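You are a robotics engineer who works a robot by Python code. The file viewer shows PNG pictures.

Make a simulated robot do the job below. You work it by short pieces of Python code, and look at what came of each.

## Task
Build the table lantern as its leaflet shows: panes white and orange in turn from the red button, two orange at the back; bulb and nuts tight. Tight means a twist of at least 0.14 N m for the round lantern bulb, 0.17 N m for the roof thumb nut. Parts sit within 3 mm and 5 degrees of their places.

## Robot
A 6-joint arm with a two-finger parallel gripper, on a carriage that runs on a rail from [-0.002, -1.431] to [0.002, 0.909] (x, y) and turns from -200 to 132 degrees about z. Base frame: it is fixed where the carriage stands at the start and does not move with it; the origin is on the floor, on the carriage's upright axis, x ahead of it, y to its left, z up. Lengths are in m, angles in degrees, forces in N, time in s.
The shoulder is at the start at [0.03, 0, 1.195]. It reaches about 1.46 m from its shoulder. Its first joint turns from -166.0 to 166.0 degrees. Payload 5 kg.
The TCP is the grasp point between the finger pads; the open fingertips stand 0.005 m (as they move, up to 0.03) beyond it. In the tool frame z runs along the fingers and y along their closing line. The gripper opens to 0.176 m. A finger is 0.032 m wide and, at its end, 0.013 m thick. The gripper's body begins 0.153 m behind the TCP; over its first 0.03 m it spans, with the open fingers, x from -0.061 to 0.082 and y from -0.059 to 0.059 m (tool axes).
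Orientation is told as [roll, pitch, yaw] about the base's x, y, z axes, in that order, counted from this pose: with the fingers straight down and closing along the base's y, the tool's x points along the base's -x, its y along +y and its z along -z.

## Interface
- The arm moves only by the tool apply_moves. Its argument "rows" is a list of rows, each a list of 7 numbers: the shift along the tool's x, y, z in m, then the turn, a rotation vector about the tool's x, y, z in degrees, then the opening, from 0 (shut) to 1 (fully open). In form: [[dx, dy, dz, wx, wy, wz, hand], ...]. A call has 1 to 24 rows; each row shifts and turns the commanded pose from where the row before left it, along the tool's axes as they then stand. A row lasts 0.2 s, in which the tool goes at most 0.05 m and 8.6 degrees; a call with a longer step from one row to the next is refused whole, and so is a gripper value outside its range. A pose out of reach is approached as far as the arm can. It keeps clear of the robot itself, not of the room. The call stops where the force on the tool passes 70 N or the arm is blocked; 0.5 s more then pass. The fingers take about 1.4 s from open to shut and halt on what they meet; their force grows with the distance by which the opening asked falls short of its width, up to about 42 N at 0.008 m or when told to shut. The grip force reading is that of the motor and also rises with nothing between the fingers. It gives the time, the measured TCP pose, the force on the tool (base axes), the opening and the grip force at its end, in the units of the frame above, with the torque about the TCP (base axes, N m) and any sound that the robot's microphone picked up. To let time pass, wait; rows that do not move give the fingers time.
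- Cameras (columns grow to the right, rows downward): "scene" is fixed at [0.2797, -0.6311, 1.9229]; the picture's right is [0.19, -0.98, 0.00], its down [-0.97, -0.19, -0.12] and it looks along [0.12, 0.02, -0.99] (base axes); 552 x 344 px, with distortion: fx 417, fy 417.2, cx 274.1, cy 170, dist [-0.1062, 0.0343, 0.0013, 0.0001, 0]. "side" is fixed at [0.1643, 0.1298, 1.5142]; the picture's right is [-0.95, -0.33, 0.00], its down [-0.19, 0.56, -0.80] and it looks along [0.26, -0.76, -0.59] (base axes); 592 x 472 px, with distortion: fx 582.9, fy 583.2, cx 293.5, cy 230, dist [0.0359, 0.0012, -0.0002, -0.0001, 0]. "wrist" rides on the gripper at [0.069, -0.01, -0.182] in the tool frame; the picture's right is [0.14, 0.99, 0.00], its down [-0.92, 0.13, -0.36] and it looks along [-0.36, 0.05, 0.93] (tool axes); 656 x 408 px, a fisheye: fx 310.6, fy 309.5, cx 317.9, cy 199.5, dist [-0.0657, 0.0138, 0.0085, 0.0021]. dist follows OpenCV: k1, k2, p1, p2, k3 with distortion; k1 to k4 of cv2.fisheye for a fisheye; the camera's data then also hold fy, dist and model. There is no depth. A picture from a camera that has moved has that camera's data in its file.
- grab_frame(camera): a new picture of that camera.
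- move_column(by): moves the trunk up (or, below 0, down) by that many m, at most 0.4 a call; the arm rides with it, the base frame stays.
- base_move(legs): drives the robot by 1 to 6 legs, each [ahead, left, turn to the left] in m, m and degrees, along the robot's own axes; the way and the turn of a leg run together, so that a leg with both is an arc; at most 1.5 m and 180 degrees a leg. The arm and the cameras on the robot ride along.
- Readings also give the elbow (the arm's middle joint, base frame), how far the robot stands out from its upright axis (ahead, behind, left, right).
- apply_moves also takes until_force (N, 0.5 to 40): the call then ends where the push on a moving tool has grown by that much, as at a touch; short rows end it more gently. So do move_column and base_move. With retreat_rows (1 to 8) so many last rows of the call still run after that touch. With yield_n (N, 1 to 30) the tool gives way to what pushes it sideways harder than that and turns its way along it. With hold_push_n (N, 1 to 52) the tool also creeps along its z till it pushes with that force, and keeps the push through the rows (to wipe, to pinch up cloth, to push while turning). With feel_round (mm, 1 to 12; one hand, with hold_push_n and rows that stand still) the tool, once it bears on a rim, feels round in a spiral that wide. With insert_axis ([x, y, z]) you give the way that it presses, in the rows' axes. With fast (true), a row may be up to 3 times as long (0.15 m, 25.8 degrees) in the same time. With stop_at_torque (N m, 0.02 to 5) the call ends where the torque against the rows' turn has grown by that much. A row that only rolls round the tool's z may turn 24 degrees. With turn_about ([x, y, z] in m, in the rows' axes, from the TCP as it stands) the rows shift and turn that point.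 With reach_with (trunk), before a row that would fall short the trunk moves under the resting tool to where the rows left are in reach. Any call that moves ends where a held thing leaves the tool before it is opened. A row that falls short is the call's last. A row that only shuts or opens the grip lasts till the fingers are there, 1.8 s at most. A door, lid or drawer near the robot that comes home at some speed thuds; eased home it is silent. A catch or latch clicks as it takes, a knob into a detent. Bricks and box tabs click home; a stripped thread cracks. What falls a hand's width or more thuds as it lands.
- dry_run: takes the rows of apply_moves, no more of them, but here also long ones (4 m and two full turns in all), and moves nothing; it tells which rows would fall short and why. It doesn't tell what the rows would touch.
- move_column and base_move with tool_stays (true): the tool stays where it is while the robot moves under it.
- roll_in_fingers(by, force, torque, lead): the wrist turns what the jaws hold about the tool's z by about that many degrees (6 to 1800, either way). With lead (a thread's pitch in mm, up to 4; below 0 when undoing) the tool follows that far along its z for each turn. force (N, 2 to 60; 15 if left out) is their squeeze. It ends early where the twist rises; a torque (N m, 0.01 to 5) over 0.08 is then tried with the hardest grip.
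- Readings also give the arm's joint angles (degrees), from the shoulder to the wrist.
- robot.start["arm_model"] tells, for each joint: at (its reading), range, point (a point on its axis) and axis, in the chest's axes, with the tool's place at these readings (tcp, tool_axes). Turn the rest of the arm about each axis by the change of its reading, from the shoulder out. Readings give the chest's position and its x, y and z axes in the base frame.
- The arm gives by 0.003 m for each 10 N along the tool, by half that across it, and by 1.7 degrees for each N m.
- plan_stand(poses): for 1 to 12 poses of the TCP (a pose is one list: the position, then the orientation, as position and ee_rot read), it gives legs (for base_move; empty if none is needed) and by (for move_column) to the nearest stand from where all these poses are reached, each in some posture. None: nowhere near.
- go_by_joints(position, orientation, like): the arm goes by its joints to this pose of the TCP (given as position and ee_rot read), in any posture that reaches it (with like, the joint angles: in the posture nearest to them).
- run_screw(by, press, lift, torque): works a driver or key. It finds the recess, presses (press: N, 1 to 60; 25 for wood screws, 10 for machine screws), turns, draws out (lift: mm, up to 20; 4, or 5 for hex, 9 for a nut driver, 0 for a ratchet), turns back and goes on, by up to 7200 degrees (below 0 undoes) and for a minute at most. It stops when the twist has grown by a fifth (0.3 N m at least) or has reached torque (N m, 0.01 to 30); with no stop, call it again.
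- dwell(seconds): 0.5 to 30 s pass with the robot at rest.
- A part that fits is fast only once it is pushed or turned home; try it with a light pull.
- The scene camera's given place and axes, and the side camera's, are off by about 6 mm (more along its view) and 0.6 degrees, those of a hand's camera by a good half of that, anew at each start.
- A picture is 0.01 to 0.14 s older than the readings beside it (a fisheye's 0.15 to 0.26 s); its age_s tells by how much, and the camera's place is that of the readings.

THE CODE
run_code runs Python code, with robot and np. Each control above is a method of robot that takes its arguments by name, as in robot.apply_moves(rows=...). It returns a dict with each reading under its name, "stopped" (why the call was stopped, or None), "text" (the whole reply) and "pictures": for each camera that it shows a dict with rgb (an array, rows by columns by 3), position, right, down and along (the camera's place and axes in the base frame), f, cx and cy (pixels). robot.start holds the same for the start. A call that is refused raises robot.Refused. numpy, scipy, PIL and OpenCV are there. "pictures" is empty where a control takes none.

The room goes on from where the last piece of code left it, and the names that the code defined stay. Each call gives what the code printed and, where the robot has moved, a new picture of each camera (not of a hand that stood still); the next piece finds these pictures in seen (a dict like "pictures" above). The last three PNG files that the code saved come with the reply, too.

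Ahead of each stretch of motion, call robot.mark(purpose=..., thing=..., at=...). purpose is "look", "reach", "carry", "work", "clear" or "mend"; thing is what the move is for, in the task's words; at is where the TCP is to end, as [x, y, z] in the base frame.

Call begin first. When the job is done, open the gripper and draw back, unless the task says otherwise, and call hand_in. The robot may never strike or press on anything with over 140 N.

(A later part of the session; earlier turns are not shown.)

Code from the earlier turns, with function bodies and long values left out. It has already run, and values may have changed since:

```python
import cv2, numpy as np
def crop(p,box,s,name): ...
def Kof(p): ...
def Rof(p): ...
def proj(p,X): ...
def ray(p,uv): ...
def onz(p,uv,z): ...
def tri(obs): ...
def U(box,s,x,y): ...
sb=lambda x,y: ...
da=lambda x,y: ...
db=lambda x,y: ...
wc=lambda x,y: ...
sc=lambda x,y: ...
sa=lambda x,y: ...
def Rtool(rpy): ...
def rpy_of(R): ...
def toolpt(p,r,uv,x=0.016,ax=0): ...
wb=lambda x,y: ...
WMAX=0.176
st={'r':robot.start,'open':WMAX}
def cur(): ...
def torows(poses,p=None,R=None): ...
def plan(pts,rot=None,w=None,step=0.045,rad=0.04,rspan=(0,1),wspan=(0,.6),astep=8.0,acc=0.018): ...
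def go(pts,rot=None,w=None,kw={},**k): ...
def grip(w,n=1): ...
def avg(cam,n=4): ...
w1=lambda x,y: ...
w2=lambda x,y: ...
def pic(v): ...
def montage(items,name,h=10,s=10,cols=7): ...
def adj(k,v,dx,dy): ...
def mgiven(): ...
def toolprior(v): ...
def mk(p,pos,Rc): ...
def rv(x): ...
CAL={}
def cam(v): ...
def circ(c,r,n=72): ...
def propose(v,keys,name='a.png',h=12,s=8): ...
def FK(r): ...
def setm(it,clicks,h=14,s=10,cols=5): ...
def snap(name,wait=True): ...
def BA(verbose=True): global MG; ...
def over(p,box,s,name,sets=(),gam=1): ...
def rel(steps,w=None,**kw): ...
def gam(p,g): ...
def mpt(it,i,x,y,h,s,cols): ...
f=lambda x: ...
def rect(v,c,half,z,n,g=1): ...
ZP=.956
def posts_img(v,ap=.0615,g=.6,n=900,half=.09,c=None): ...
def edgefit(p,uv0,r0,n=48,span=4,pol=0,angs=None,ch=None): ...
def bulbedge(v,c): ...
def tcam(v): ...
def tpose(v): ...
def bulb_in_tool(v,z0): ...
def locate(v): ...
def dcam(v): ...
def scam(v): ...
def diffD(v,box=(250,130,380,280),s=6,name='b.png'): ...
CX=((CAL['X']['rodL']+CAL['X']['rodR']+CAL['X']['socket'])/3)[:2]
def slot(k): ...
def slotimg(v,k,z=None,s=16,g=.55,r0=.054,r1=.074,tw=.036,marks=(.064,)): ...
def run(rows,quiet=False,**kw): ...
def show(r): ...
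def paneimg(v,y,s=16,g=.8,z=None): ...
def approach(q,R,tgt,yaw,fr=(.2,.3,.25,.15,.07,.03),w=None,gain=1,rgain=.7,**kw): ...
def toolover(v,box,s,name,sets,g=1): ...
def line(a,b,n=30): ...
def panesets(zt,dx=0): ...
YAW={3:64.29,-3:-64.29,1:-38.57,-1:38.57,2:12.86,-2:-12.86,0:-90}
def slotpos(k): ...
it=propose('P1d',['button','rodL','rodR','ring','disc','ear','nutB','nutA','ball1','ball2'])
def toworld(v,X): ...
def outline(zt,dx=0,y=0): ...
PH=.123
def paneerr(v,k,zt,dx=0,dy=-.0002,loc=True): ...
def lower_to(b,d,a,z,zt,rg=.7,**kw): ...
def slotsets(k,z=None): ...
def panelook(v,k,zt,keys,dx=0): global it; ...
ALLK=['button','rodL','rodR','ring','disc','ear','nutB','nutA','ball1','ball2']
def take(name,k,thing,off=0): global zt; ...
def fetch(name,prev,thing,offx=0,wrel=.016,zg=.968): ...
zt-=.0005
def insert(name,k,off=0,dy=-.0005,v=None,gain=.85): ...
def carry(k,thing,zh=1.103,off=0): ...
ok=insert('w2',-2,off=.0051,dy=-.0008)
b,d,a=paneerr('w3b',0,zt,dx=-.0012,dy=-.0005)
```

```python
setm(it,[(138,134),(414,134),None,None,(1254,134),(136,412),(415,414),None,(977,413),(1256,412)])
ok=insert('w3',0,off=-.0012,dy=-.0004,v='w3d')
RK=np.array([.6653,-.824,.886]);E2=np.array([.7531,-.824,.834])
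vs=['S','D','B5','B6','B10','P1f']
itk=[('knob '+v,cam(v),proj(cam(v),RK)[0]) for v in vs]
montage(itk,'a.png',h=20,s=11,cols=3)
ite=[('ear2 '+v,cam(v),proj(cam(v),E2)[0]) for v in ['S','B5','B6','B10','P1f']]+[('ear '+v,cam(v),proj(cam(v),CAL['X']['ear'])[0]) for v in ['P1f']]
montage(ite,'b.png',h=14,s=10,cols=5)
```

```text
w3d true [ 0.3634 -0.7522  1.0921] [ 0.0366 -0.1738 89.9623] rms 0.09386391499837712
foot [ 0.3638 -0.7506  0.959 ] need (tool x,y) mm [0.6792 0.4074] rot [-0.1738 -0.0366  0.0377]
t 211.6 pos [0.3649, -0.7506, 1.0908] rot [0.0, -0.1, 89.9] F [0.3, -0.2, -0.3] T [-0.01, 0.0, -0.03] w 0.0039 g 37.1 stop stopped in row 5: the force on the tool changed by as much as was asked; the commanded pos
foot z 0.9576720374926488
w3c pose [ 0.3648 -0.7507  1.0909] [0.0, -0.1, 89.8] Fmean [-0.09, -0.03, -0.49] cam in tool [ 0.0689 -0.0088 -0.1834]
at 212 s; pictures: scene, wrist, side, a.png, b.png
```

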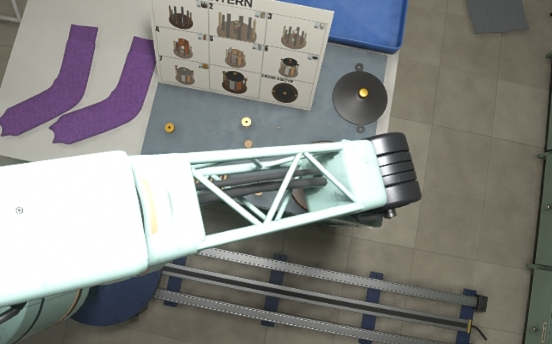

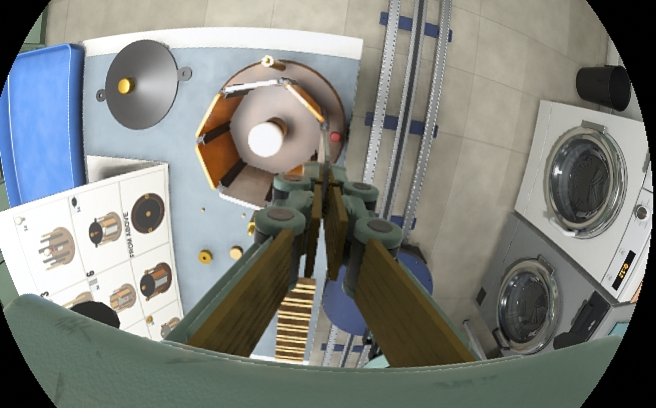

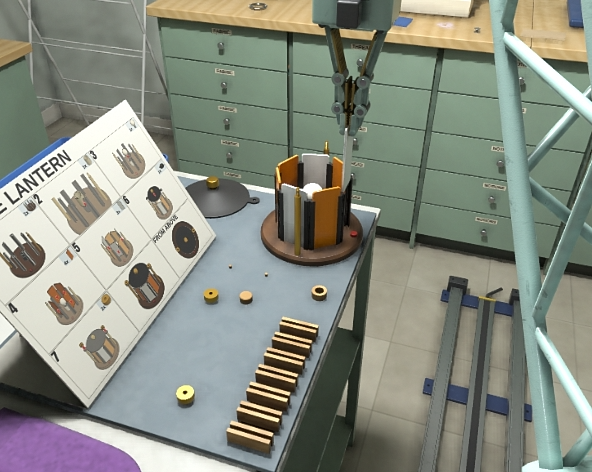

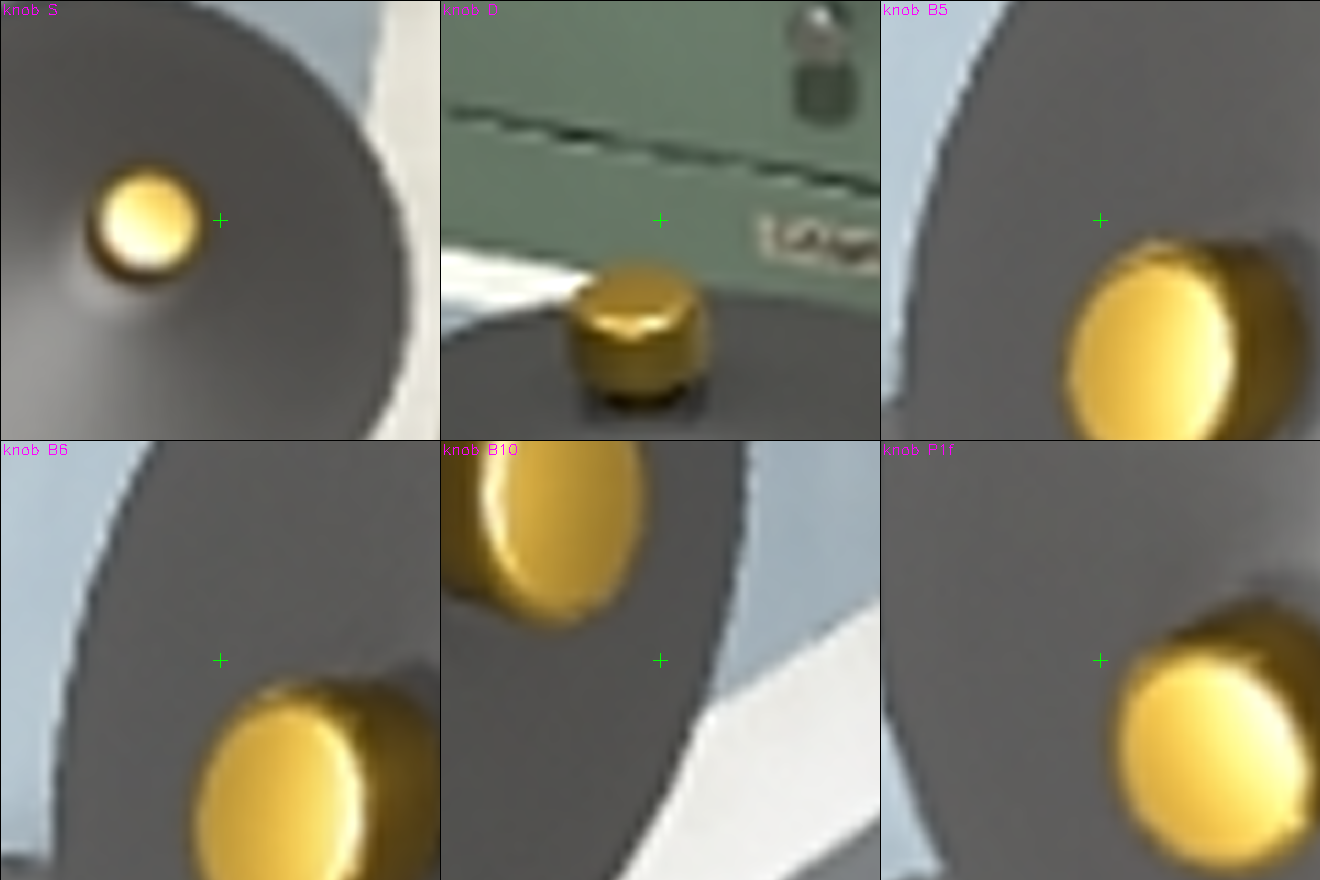

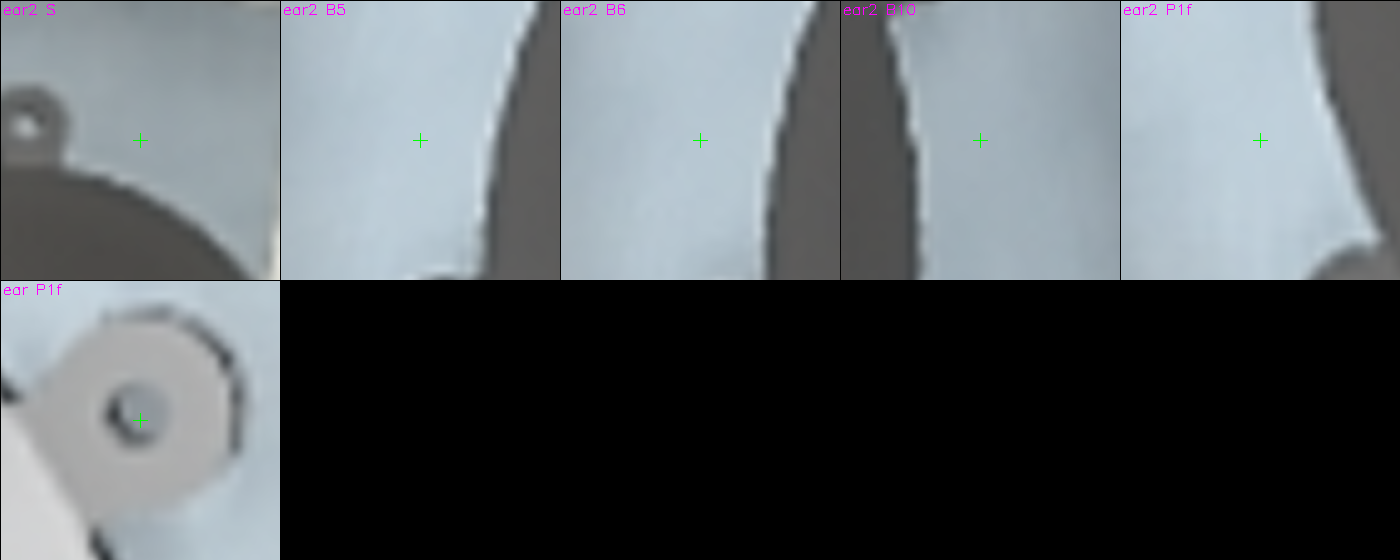

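```python
panelook('w3c',0,zt,ALLK,-.0012);paneerr('w3c',0,zt,dx=-.0012,dy=-.0004,loc=False)
u=proj(dcam('w3c'),[*slotpos(0),.97])[0].astype(int)
over(dcam('w3c'),(u[0]-25,u[1]-40,u[0]+25,u[1]+30),14,'c.png',[toworld('w3c',outline(zt,-.0012))],gam=.7)
```

```text
foot [ 0.3647 -0.7496  0.9578] need (tool x,y) mm [1.6925 1.3687] rot [-0.1016 -0.0388  0.1494]
at 212 s; pictures: a.png, b.png, c.png
```

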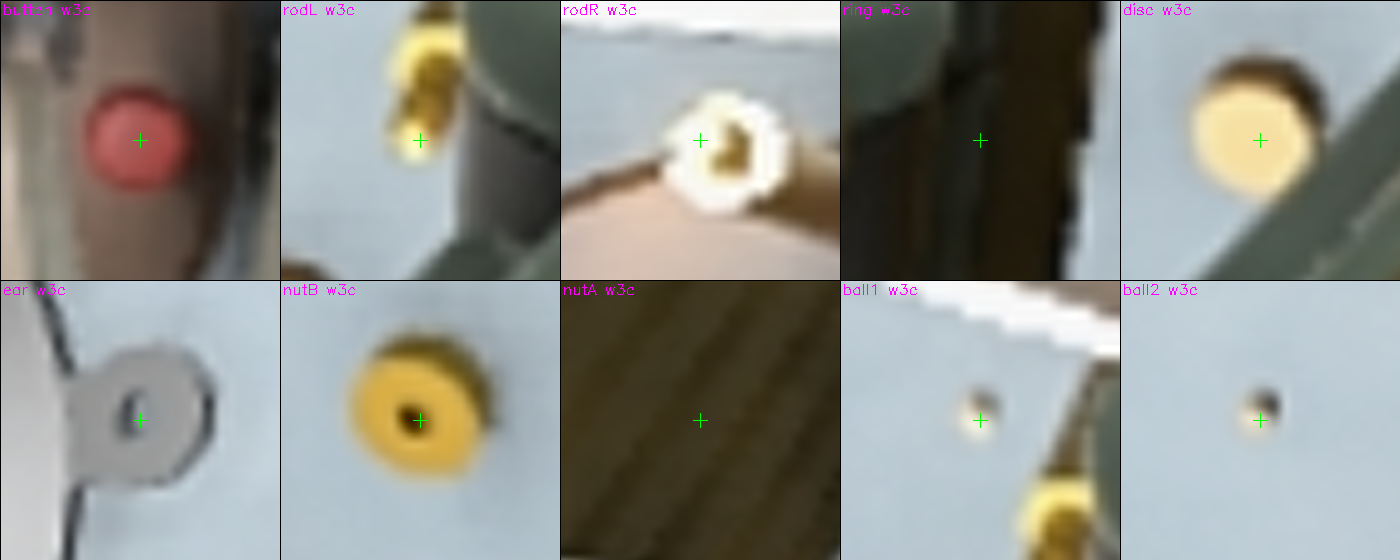

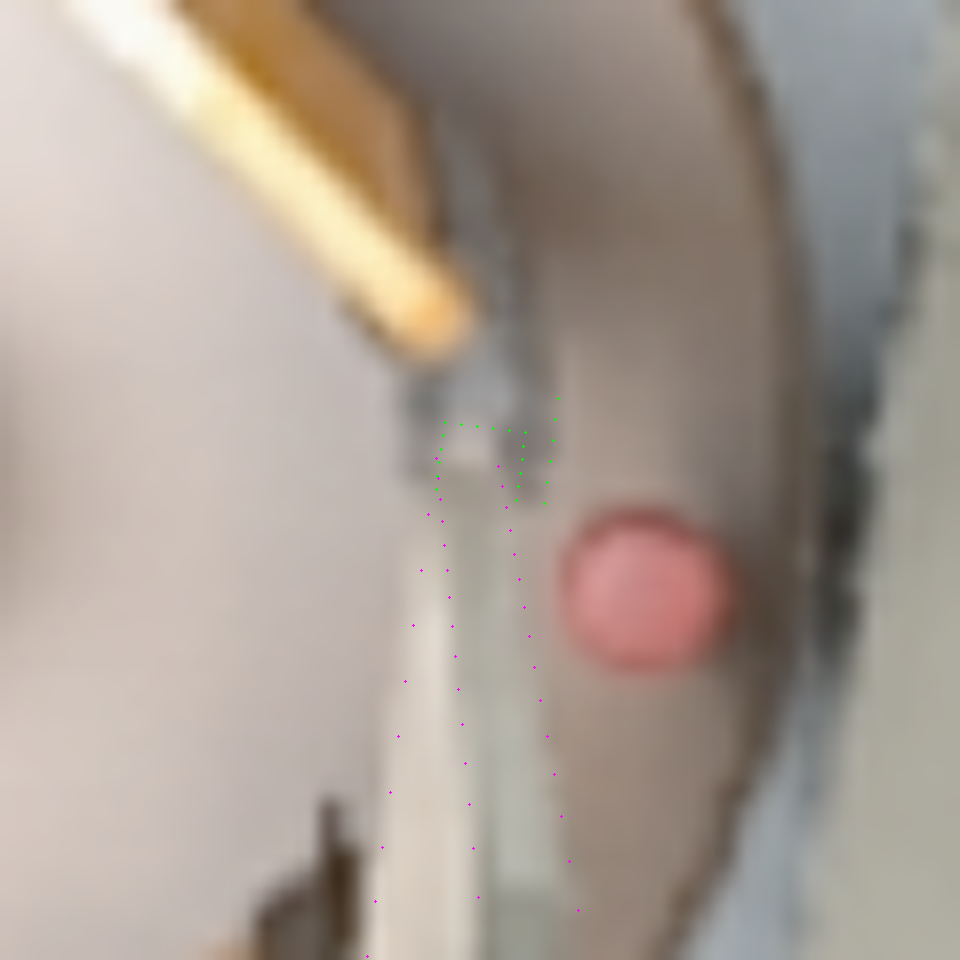

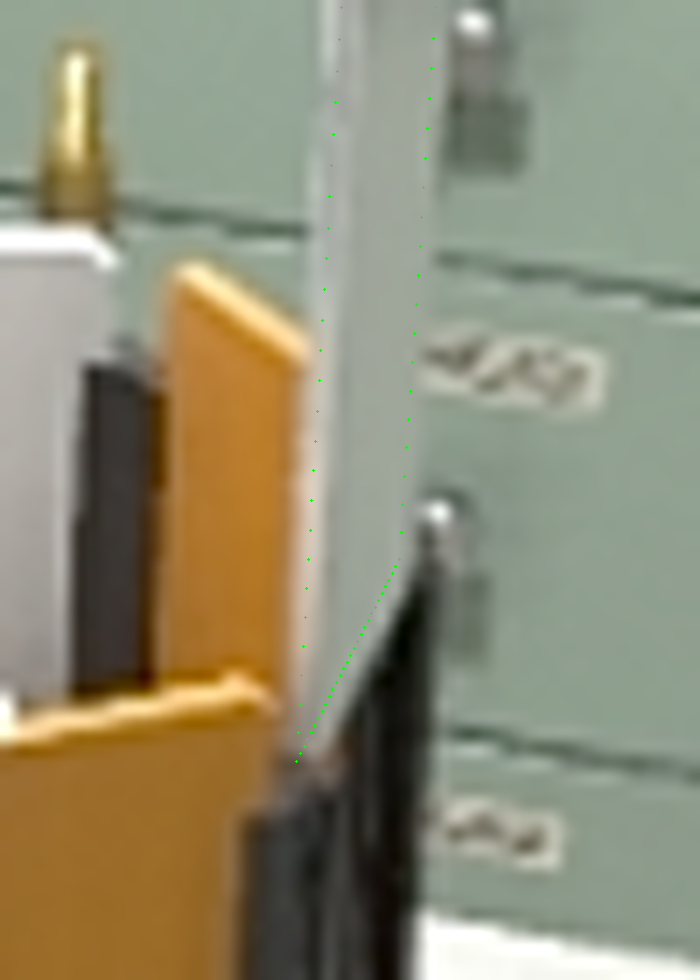

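```python
setm(it,[(137,139),(413,139),None,None,(1252,138),(135,417),(413,419),None,(976,417),(1257,418)])
b,d,a=paneerr('w3c',0,zt,dx=-.0014,dy=-.0003)
r=rel([[*(d*.6),.0004],[*(d*.4),0],[0,0,-.001]]+[[0,0,-.004]]*2+[[0,0,-.01]]*9+[[0,0,-.003]]*5,until_force=5)
fz=cur()[0][2]-zt-PH;print('foot z',fz)
RK,e=tri([(itk[i][1],mpt(itk,i,x,y,20,11,3)) for i,(x,y) in enumerate([(149,218),(641,297),(1150,358),(280,803),(562,505),(1213,760)])]);print(RK,e)
E2=2*RK-CAL['X']['ear'];E2[2]=.8345
ite=[('ear2 '+v,cam(v),proj(cam(v),E2)[0]) for v in ['S','B5','B6','B10','P1e']]
montage(ite,'b.png',h=14,s=10,cols=5)
over(cam('B6'),(70,60,140,120),12,'a.png',[circ(RK-[0,0,.002],.0125,30),circ(RK-[0,0,.018],.0125,30)])
```

```text
w3c true [ 0.3639 -0.7508  1.0907] [ 0.0683 -0.1138 89.8994] rms 0.12902436466489464
foot [ 0.364  -0.7492  0.9576] need (tool x,y) mm [2.0738 0.6852] rot [-0.1139 -0.0682  0.1006]
t 218.0 pos [0.362, -0.7526, 0.9871] rot [-0.1, 0.1, 89.9] F [1.2, 1.7, -1.0] T [0.04, -0.08, -0.01] w 0.0039 g 37.1 stop stopped in row 18: the force on the tool changed by as much as was asked; the commanded po
foot z 0.8539720374926487
[ 0.6639 -0.8091  0.8773] [array([0.1, 0.6]), array([-0.3,  0.1]), array([-0.3, -0.2]), array([-0.4,  0.4]), array([ 0.1, -0.2]), array([-0.4,  0. ])]
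at 218 s; pictures: scene, wrist, side, b.png, a.png
```

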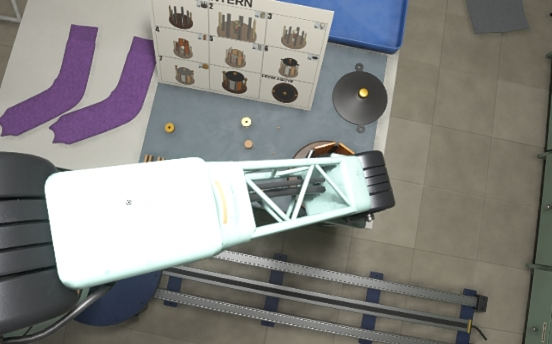

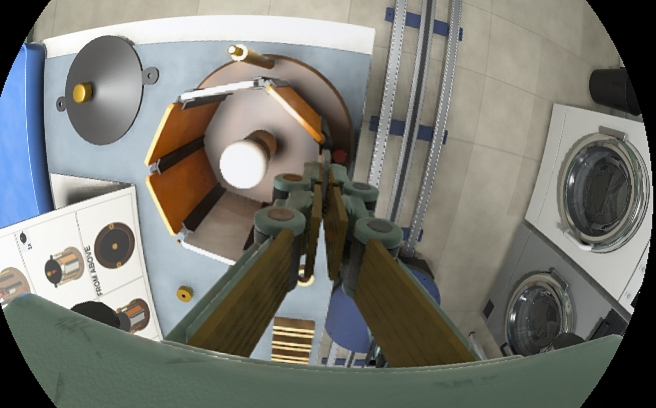

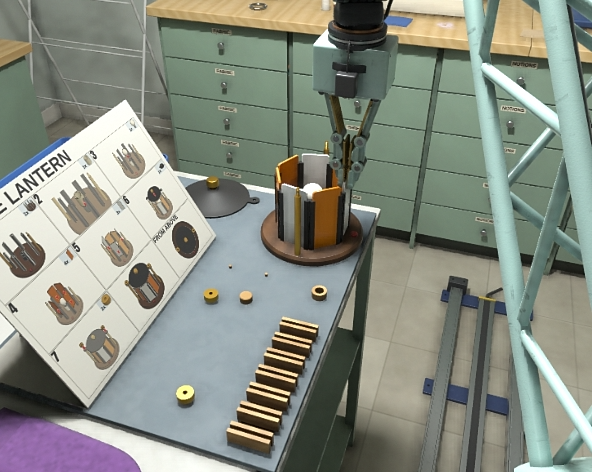

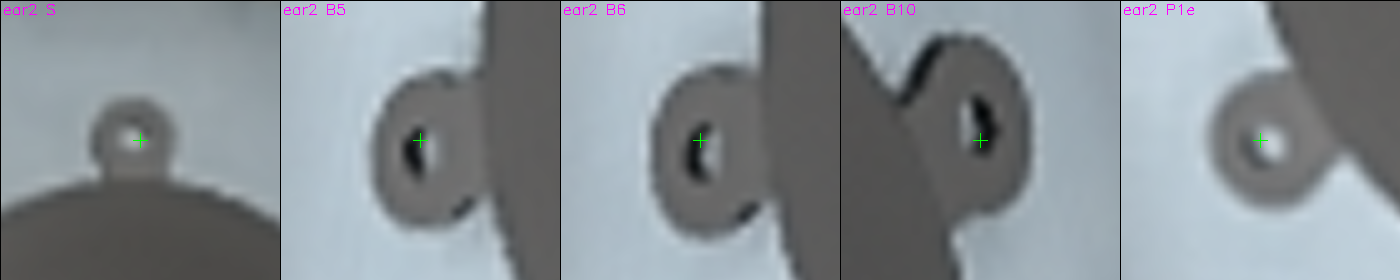

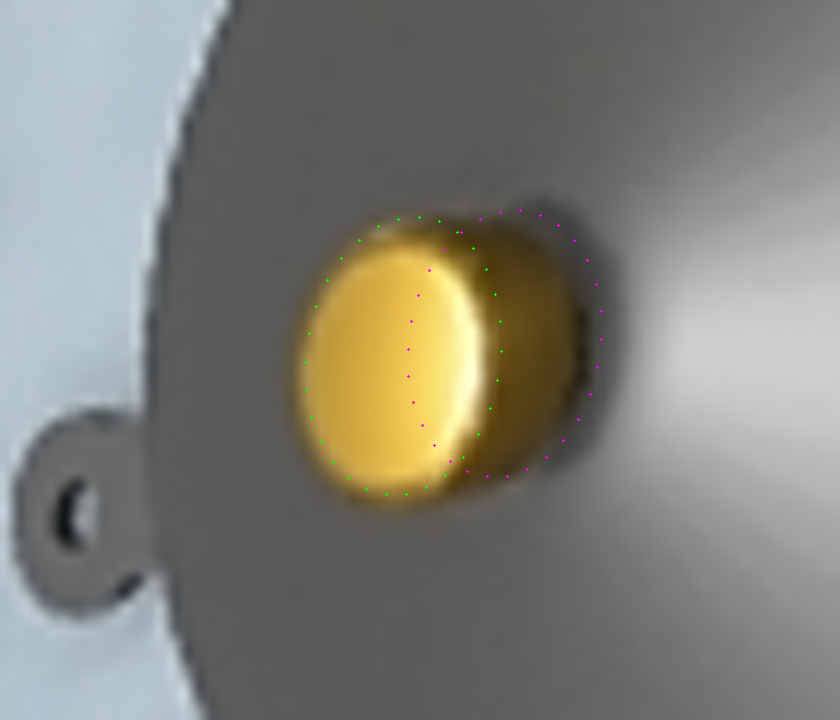

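```python
rel([[.0008,.0008,-.001]]+[[0,0,-.002]]*5,until_force=6)
fz=cur()[0][2]-zt-PH;print('foot z',fz)
E2,e=tri([(ite[i][1],mpt(ite,i,x,y,14,10,5)) for i,(x,y) in enumerate([(134,137),(423,152),(704,152),(980,126),(1265,144)])]);print(E2,e)
E1=CAL['X']['ear'];ang=np.degrees(np.arctan2(*(E2-E1)[[1,0]]));RC=(E1+E2)/2;print(ang,RC,np.linalg.norm(E2-E1))
if fz<.8525:
    q,R=cur();robot.mark(purpose='clear',thing='white pane',at=[float(q[0]),float(q[1]),1.04])
    grip(.016)
    c=(RC[:2]+RK[:2])/2
    robot.mark(purpose='reach',thing='roof',at=[float(c[0]),float(c[1]),.893])
    go([[q[0],q[1],1.055],[.55,-.787,1.04],[*c,.985],[*c,.925]],rot=90+ang,w=.044,rad=.035,rspan=(.2,.8),wspan=(.25,1),acc=.012)
    snap('R1');q,R=tpose('R1')
    over(cam('R1'),(190,90,460,240),5,'a.png',[circ(RK,.013,30),np.r_[circ(E1,.004,12),circ(E2,.004,12)],circ([q[0],q[1],RK[2]],.013,30)])
    crop(dcam('R1'),(255,130,375,270),7,'b.png');crop(scam('R1'),(280,130,380,225),9,'c.png')
```

```text
t 219.3 pos [0.3628, -0.7533, 0.9821] rot [-0.1, 0.2, 89.9] F [0.4, 1.2, -0.9] T [0.03, -0.01, 0.0] w 0.0039 g 36.8 stop stopped in row 4: the force on the tool changed by as much as was asked; the commanded pos
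foot z 0.8489720374926487
[ 0.7509 -0.7926  0.8334] [array([0. , 0.1]), array([-0.2, -0.2]), array([-0.2, -0.1]), array([-0.6,  0. ]), array([-0.2,  0.4])]
10.295919870573169 [ 0.6642 -0.8084  0.8338] 0.17624092321403478
t 219.8 pos [0.3621, -0.7536, 0.9827] rot [-0.1, 0.2, 89.9] F [0.5, 0.2, 0.1] T [-0.02, 0.04, -0.03] w 0.0159 g 0.0 stop 
   | mean force: [0.21, 0.09, 0.29]
t 223.0 pos [0.6646, -0.804, 0.9231] rot [0.1, 0.0, 100.4] F [0.1, -0.3, 0.9] T [0.0, -0.01, -0.01] w 0.0439 g 0.0 stop 
R1 pose [ 0.6646 -0.8039  0.9234] [0.0, 0.1, 100.4] Fmean [0.24, 0.03, 0.04] cam in tool [ 0.0678 -0.01   -0.1826]
at 223 s; pictures: scene, wrist, side, a.png, b.png, c.png
```

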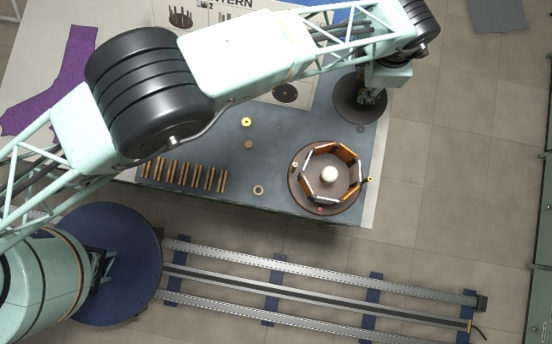

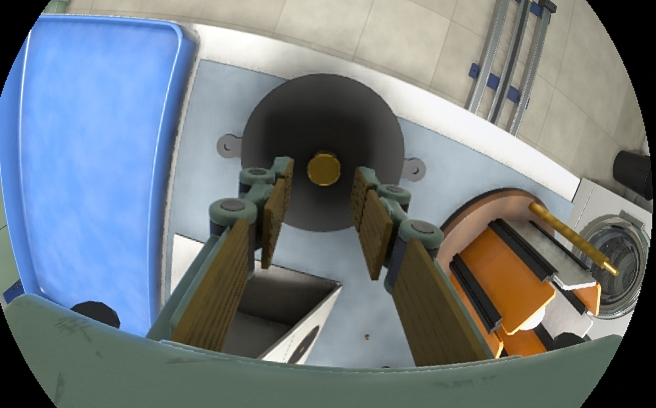

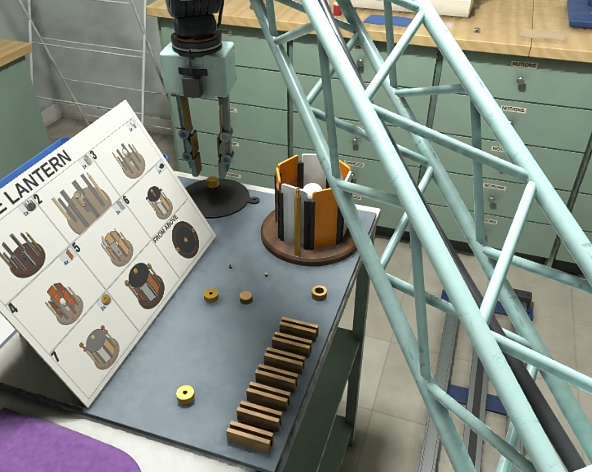

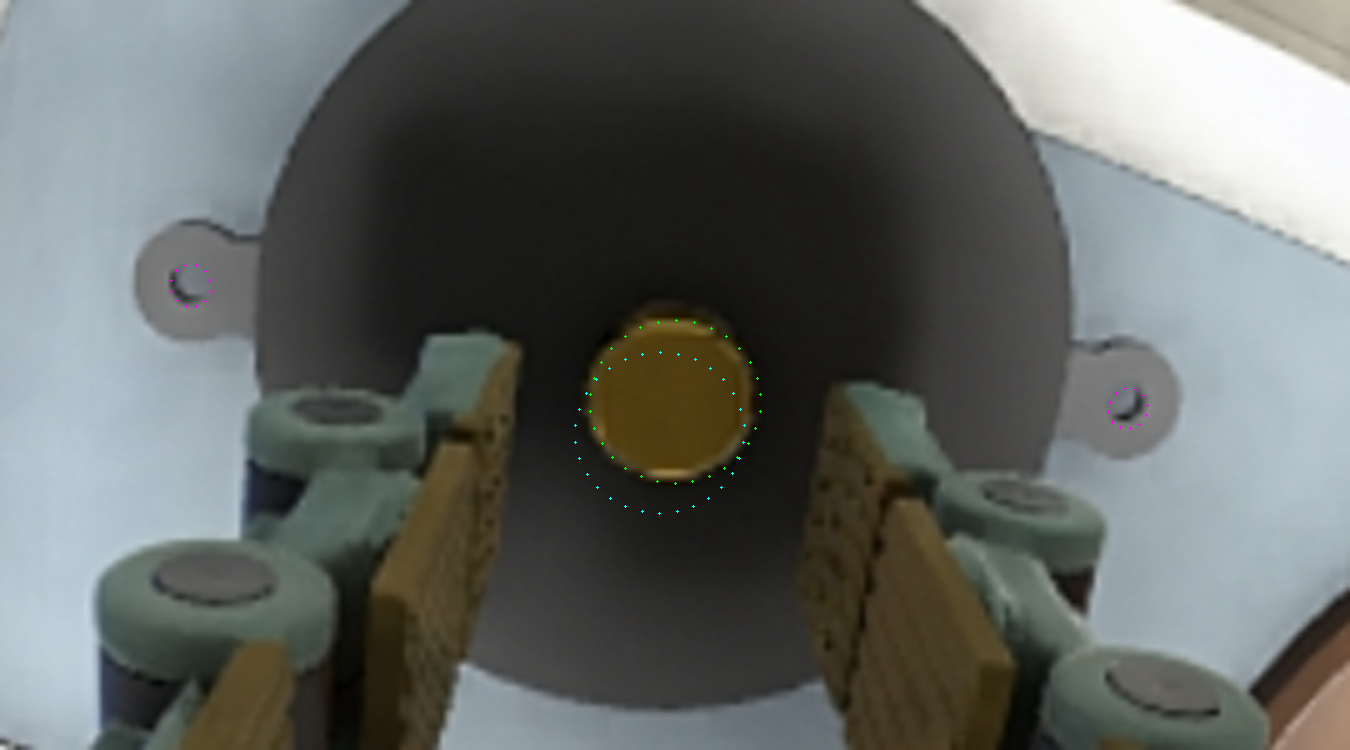

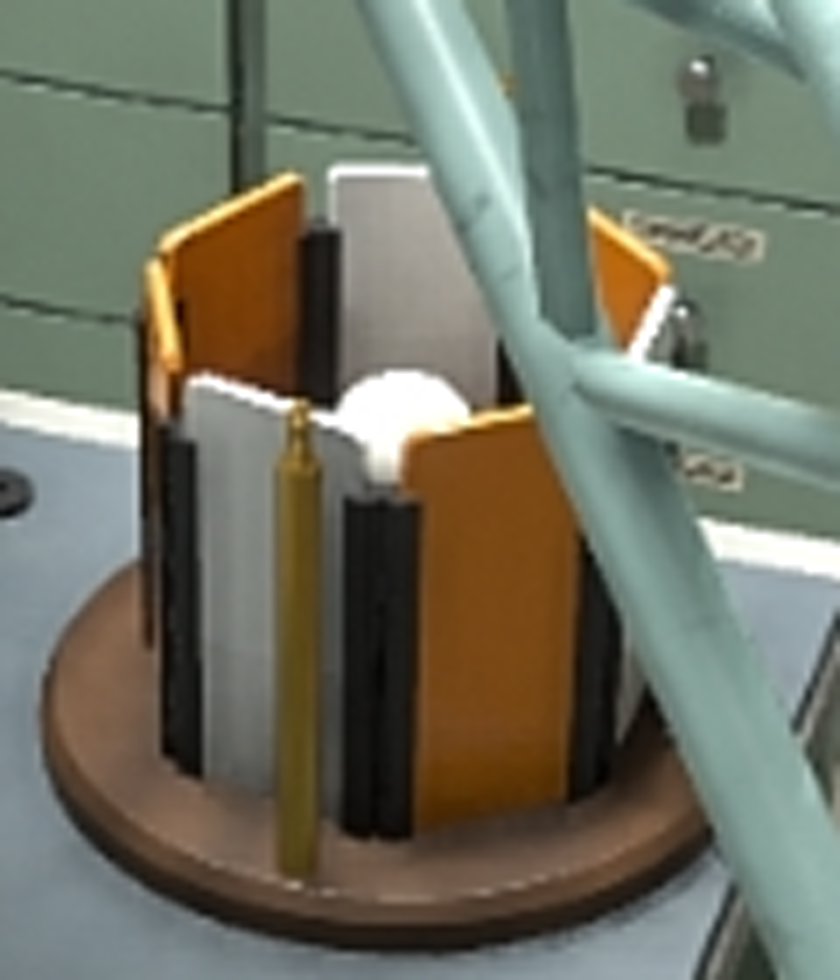

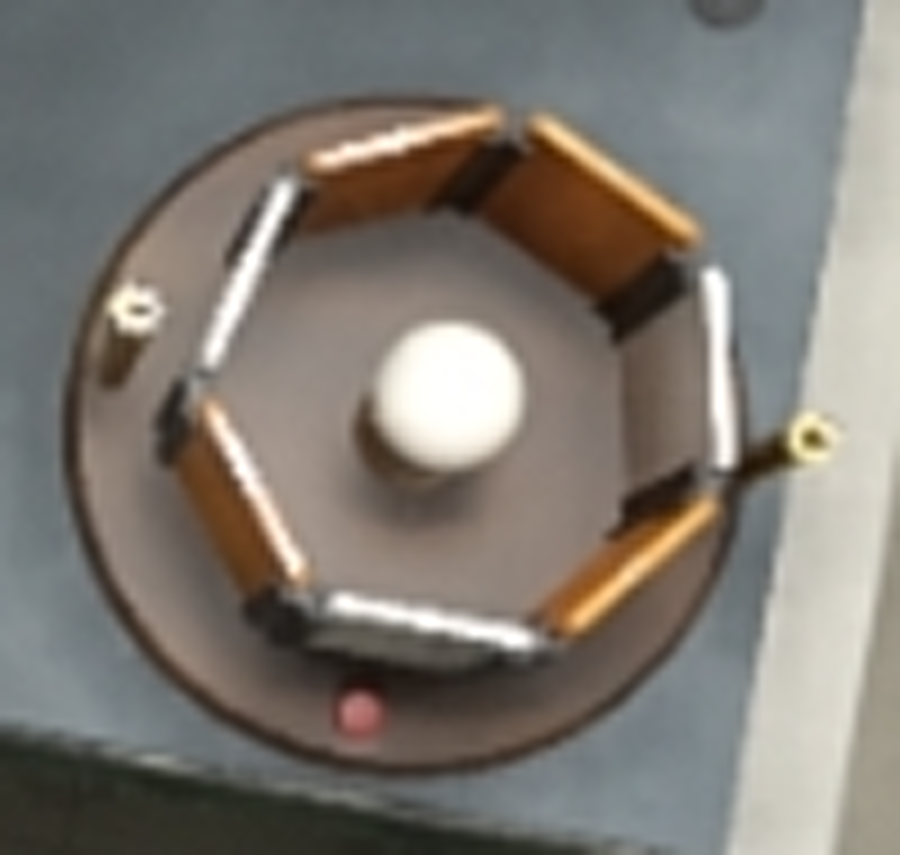

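```python
kn=onz(cam('R1'),U((190,90),5,670,399),RK[2]);print(kn)
approach(q,R,[kn[0],kn[1],.8925],90+ang,fr=(.12,.18,.3,.22,.12,.06),gain=.9,until_force=4)
snap('R2');q,R=tpose('R2')
over(cam('R2'),(190,100,460,250),5,'a.png',[circ([q[0],q[1],RK[2]],.013,30),np.r_[circ(E1,.004,12),circ(E2,.004,12)]])
crop(dcam('R2'),(170,140,270,225),9,'b.png')
```

```text
[ 0.6648 -0.8095  0.8773]
t 225.3 pos [0.6661, -0.8099, 0.8939] rot [0.1, 0.0, 100.4] F [-0.2, -0.6, 0.5] T [0.03, -0.02, 0.03] w 0.0439 g 0.0 stop 
R2 pose [ 0.6661 -0.8099  0.8943] [0.0, 0.0, 100.4] Fmean [-0.2, -0.03, 0.23] cam in tool [ 0.0676 -0.0088 -0.1833]
at 226 s; pictures: scene, wrist, side, a.png, b.png
```

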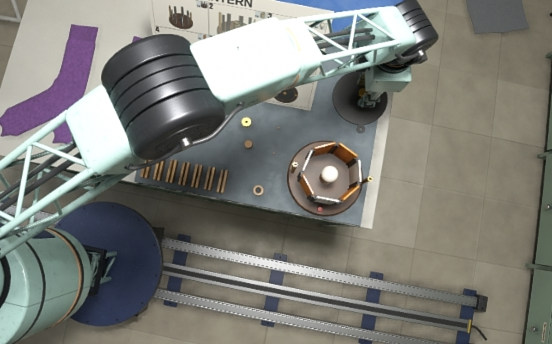

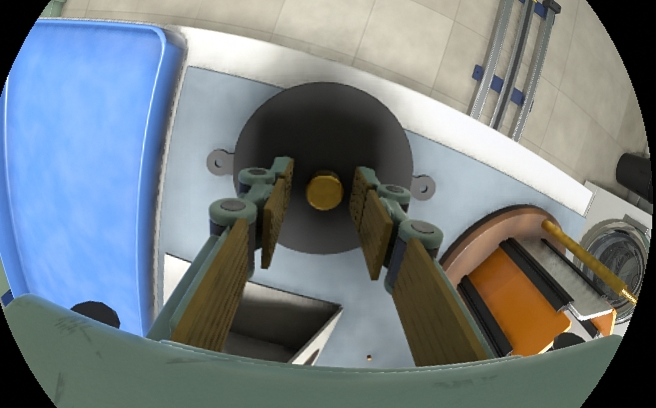

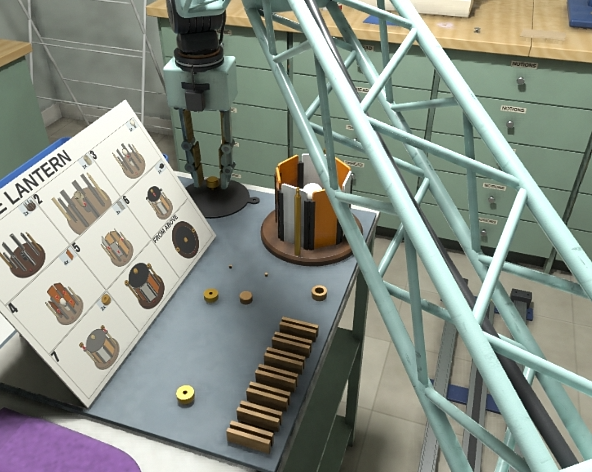

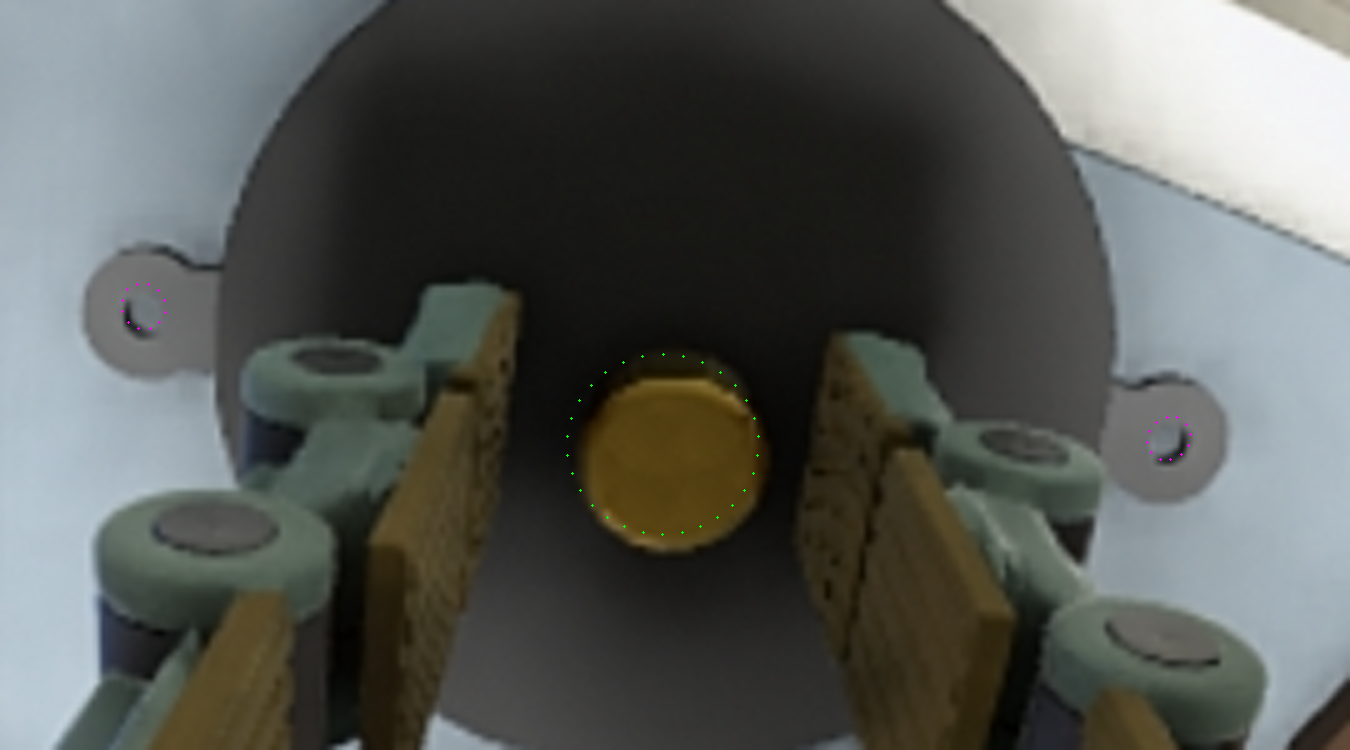

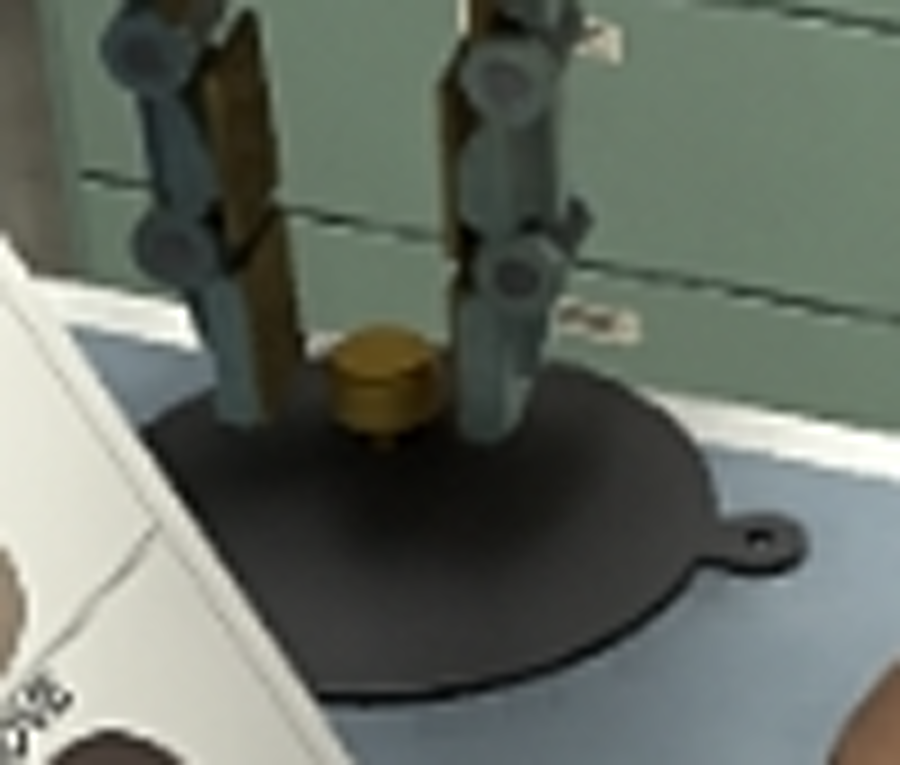

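```python
kn=onz(cam('R2'),U((190,100),5,674,463),RK[2]);d=(kn-q)[:2]*.7;print(d)
run([[*(R.T@[*d,-.002]),0,0,0,.036/WMAX],[0,0,0,0,0,0,0]])
snap('R3');q,R=tpose('R3');ZE=q[2]-.8343;print('ear top depth',ZE)
assert .02<st['r']['gripper_width']<.03
robot.mark(purpose='carry',thing='roof',at=[float(CX[0]),float(CX[1]),float(.978+ZE)])
go([[q[0]-.005,q[1]-.003,1.085],[*CX,1.09],[*CX,.991+.003+.009+ZE]],rot=0,rad=.035,rspan=(.36,.88),acc=.012)
snap('R4')
it=propose('R4',ALLK);montage(it,'a.png',h=14,s=10,cols=5)
def earlook(vs,name='b.png'):
    global ite
    ite=[(f'e{s} '+v,gam(tcam(v),.8),proj(tcam(v),[0,s*.088,ZE])[0]) for v in vs for s in (-1,1)];montage(ite,name,h=18,s=14,cols=2)
earlook(['R3','R4'])
crop(dcam('R4'),(255,100,375,240),7,'c.png')
```

```text
[-0.0016  0.0013]
t 226.7 pos [0.6651, -0.8092, 0.8919] rot [0.1, -0.3, 100.3] F [-0.1, -0.7, 0.2] T [0.1, 0.04, -0.01] w 0.026 g 41.6 stop 
R3 pose [ 0.6651 -0.809   0.8919] [0.1, -0.2, 100.3] Fmean [0.12, 0.19, 0.19] cam in tool [ 0.068  -0.009  -0.1829]
ear top depth 0.05744243745769051
t 231.9 pos [0.425, -0.753, 1.06] rot [0.0, -0.2, 0.2] F [0.6, 0.6, -2.1] T [-0.04, 0.01, 0.01] w 0.026 g 41.8 stop 
R4 pose [ 0.425  -0.7529  1.0599] [0.0, -0.2, 0.1] Fmean [-0.24, 0.11, -1.6] cam in tool [ 0.0681 -0.011  -0.182 ]
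at 232 s; pictures: scene, wrist, side, a.png, b.png, c.png
```

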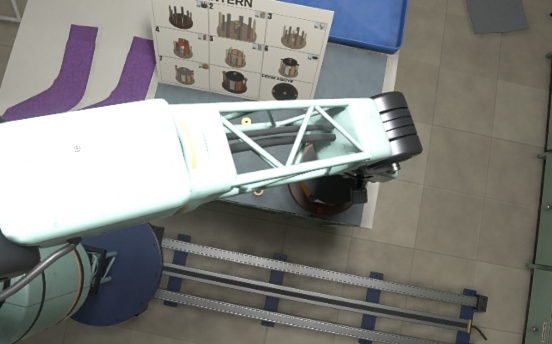

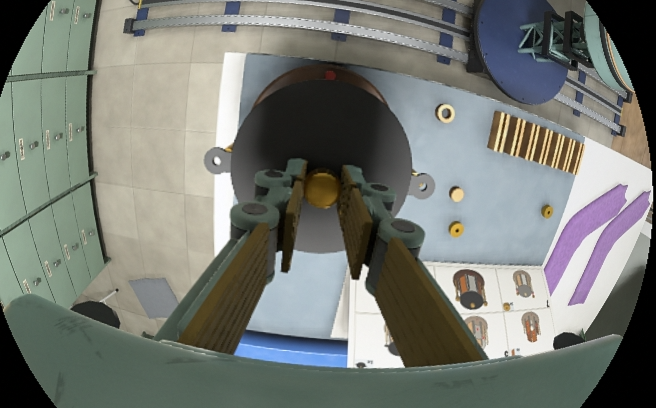

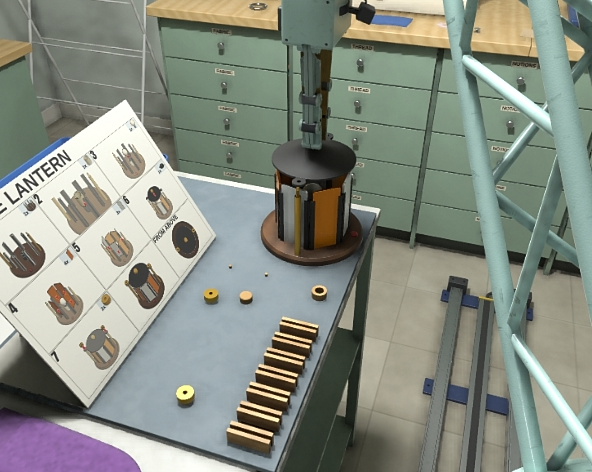

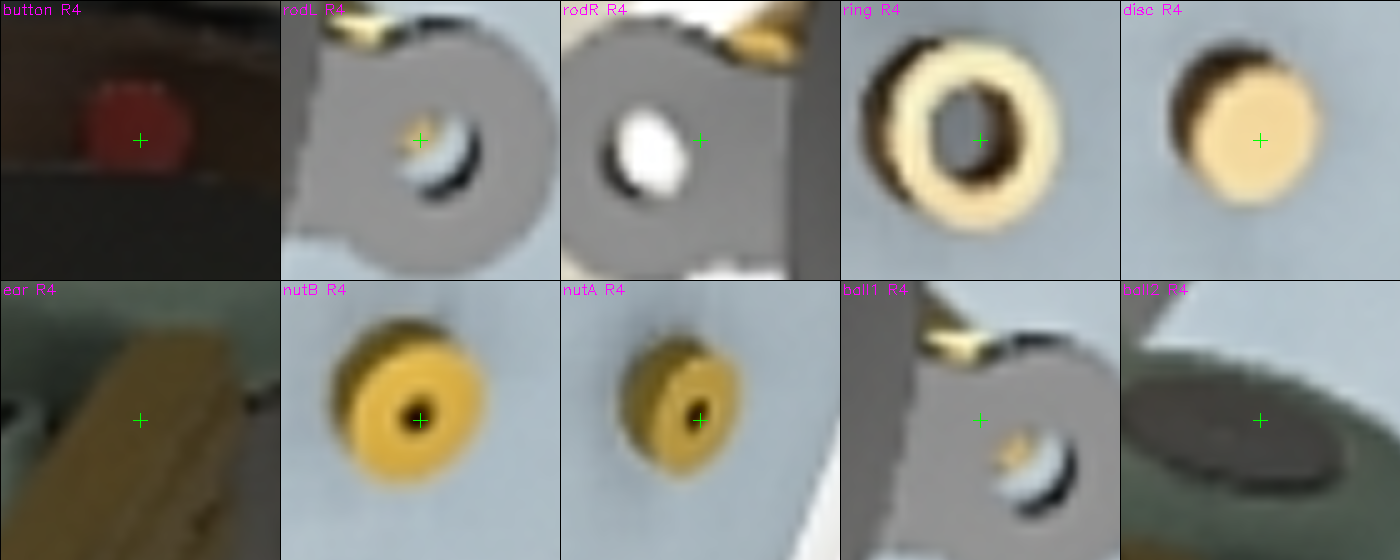

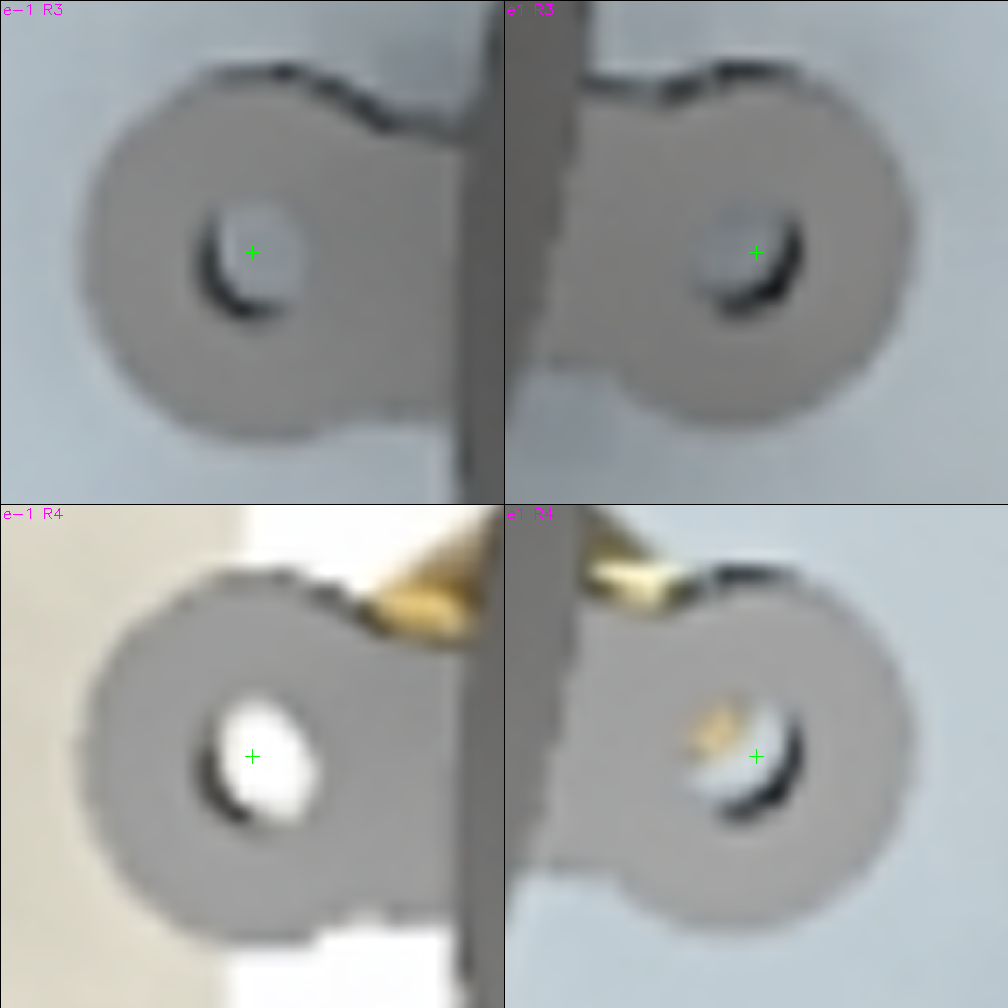

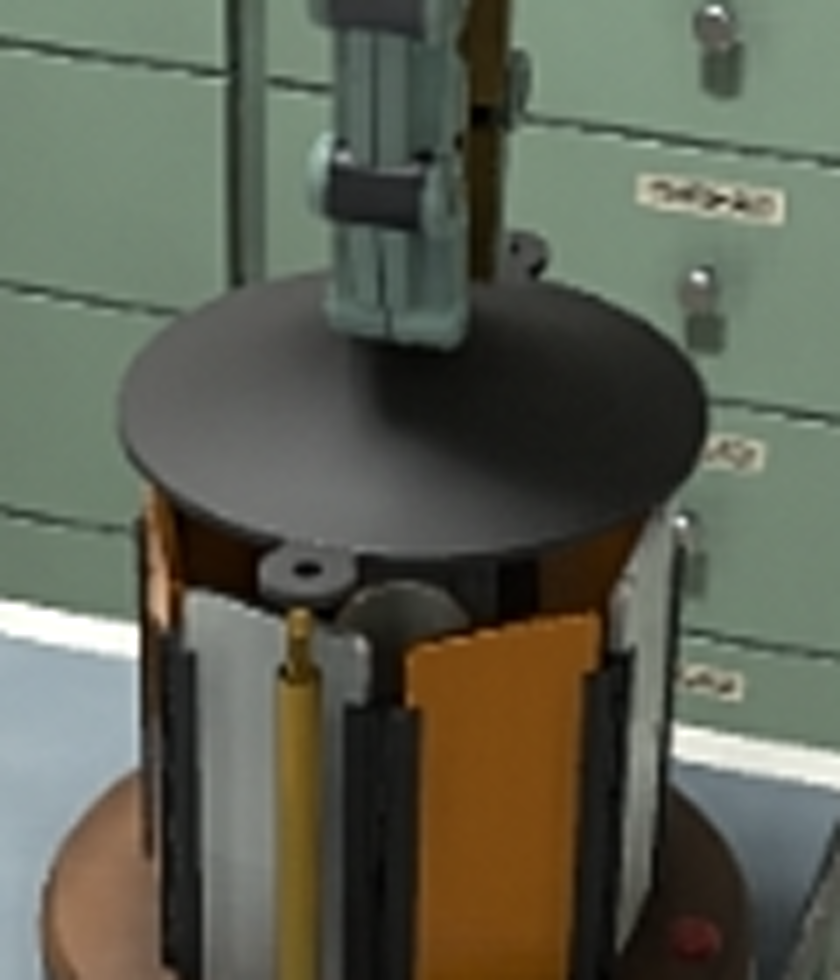

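```python
setm(it,[(136,133),None,None,(974,135),(1256,134),None,(416,416),(697,416),None,None])
EH=np.array([onz(tcam('R3'),mpt(ite,i,x,y,18,14,2),ZE) for i,(x,y) in enumerate([(252,260),(746,256)])]);print(EH,np.linalg.norm(EH[0]-EH[1]))
RODS=np.array([CAL['X']['rodR'],CAL['X']['rodL']])
def rooferr(v,loc=True):
    q,R=locate(v) if loc else tpose(v);H=q+EH@R.T;D=RODS-H;d=D.mean(0)[:2]
    yaw=np.degrees(-(D[1,0]-D[0,0])/.176);print('holes',H,'need',d*1000,'yaw',yaw);return H,d,yaw
H,d,yw=rooferr('R4');dz=.991+.003+.003-H[:,2].mean()
rel([[*(d*.42),dz*.3,0,0,yw*.4],[*(d*.42),dz*.3,0,0,yw*.4],[0,0,dz*.25],[0,0,dz*.15]])
snap('R5');it=propose('R5',ALLK);montage(it,'a.png',h=14,s=10,cols=5);earlook(['R5']);rooferr('R5',False)
```

```text
[[-0.0005 -0.088   0.0574]
 [-0.0003  0.0874  0.0574]] 0.17538251895137377
R4 true [ 0.4254 -0.7528  1.0596] [ 0.1304 -0.1474  0.1671] rms 0.08630855566125882
holes [[ 0.4263 -0.8406  1.002 ]
 [ 0.4257 -0.6653  1.0024]] need [1.128  1.6723] yaw -0.27291254942551957
t 233.3 pos [0.4264, -0.7511, 1.0564] rot [0.0, -0.2, 0.1] F [0.4, -0.1, -2.0] T [-0.05, 0.0, -0.05] w 0.026 g 41.9 stop 
R5 pose [ 0.4264 -0.7512  1.0567] [0.0, -0.2, 0.1] Fmean [-0.24, 0.35, -1.59] cam in tool [ 0.0679 -0.009  -0.1821]
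holes [[ 0.4273 -0.8387  0.9987]
 [ 0.4268 -0.6634  0.9989]] need [ 0.0823 -0.2151] yaw -0.23209527767600197
at 234 s; pictures: scene, wrist, side, a.png, b.png
```

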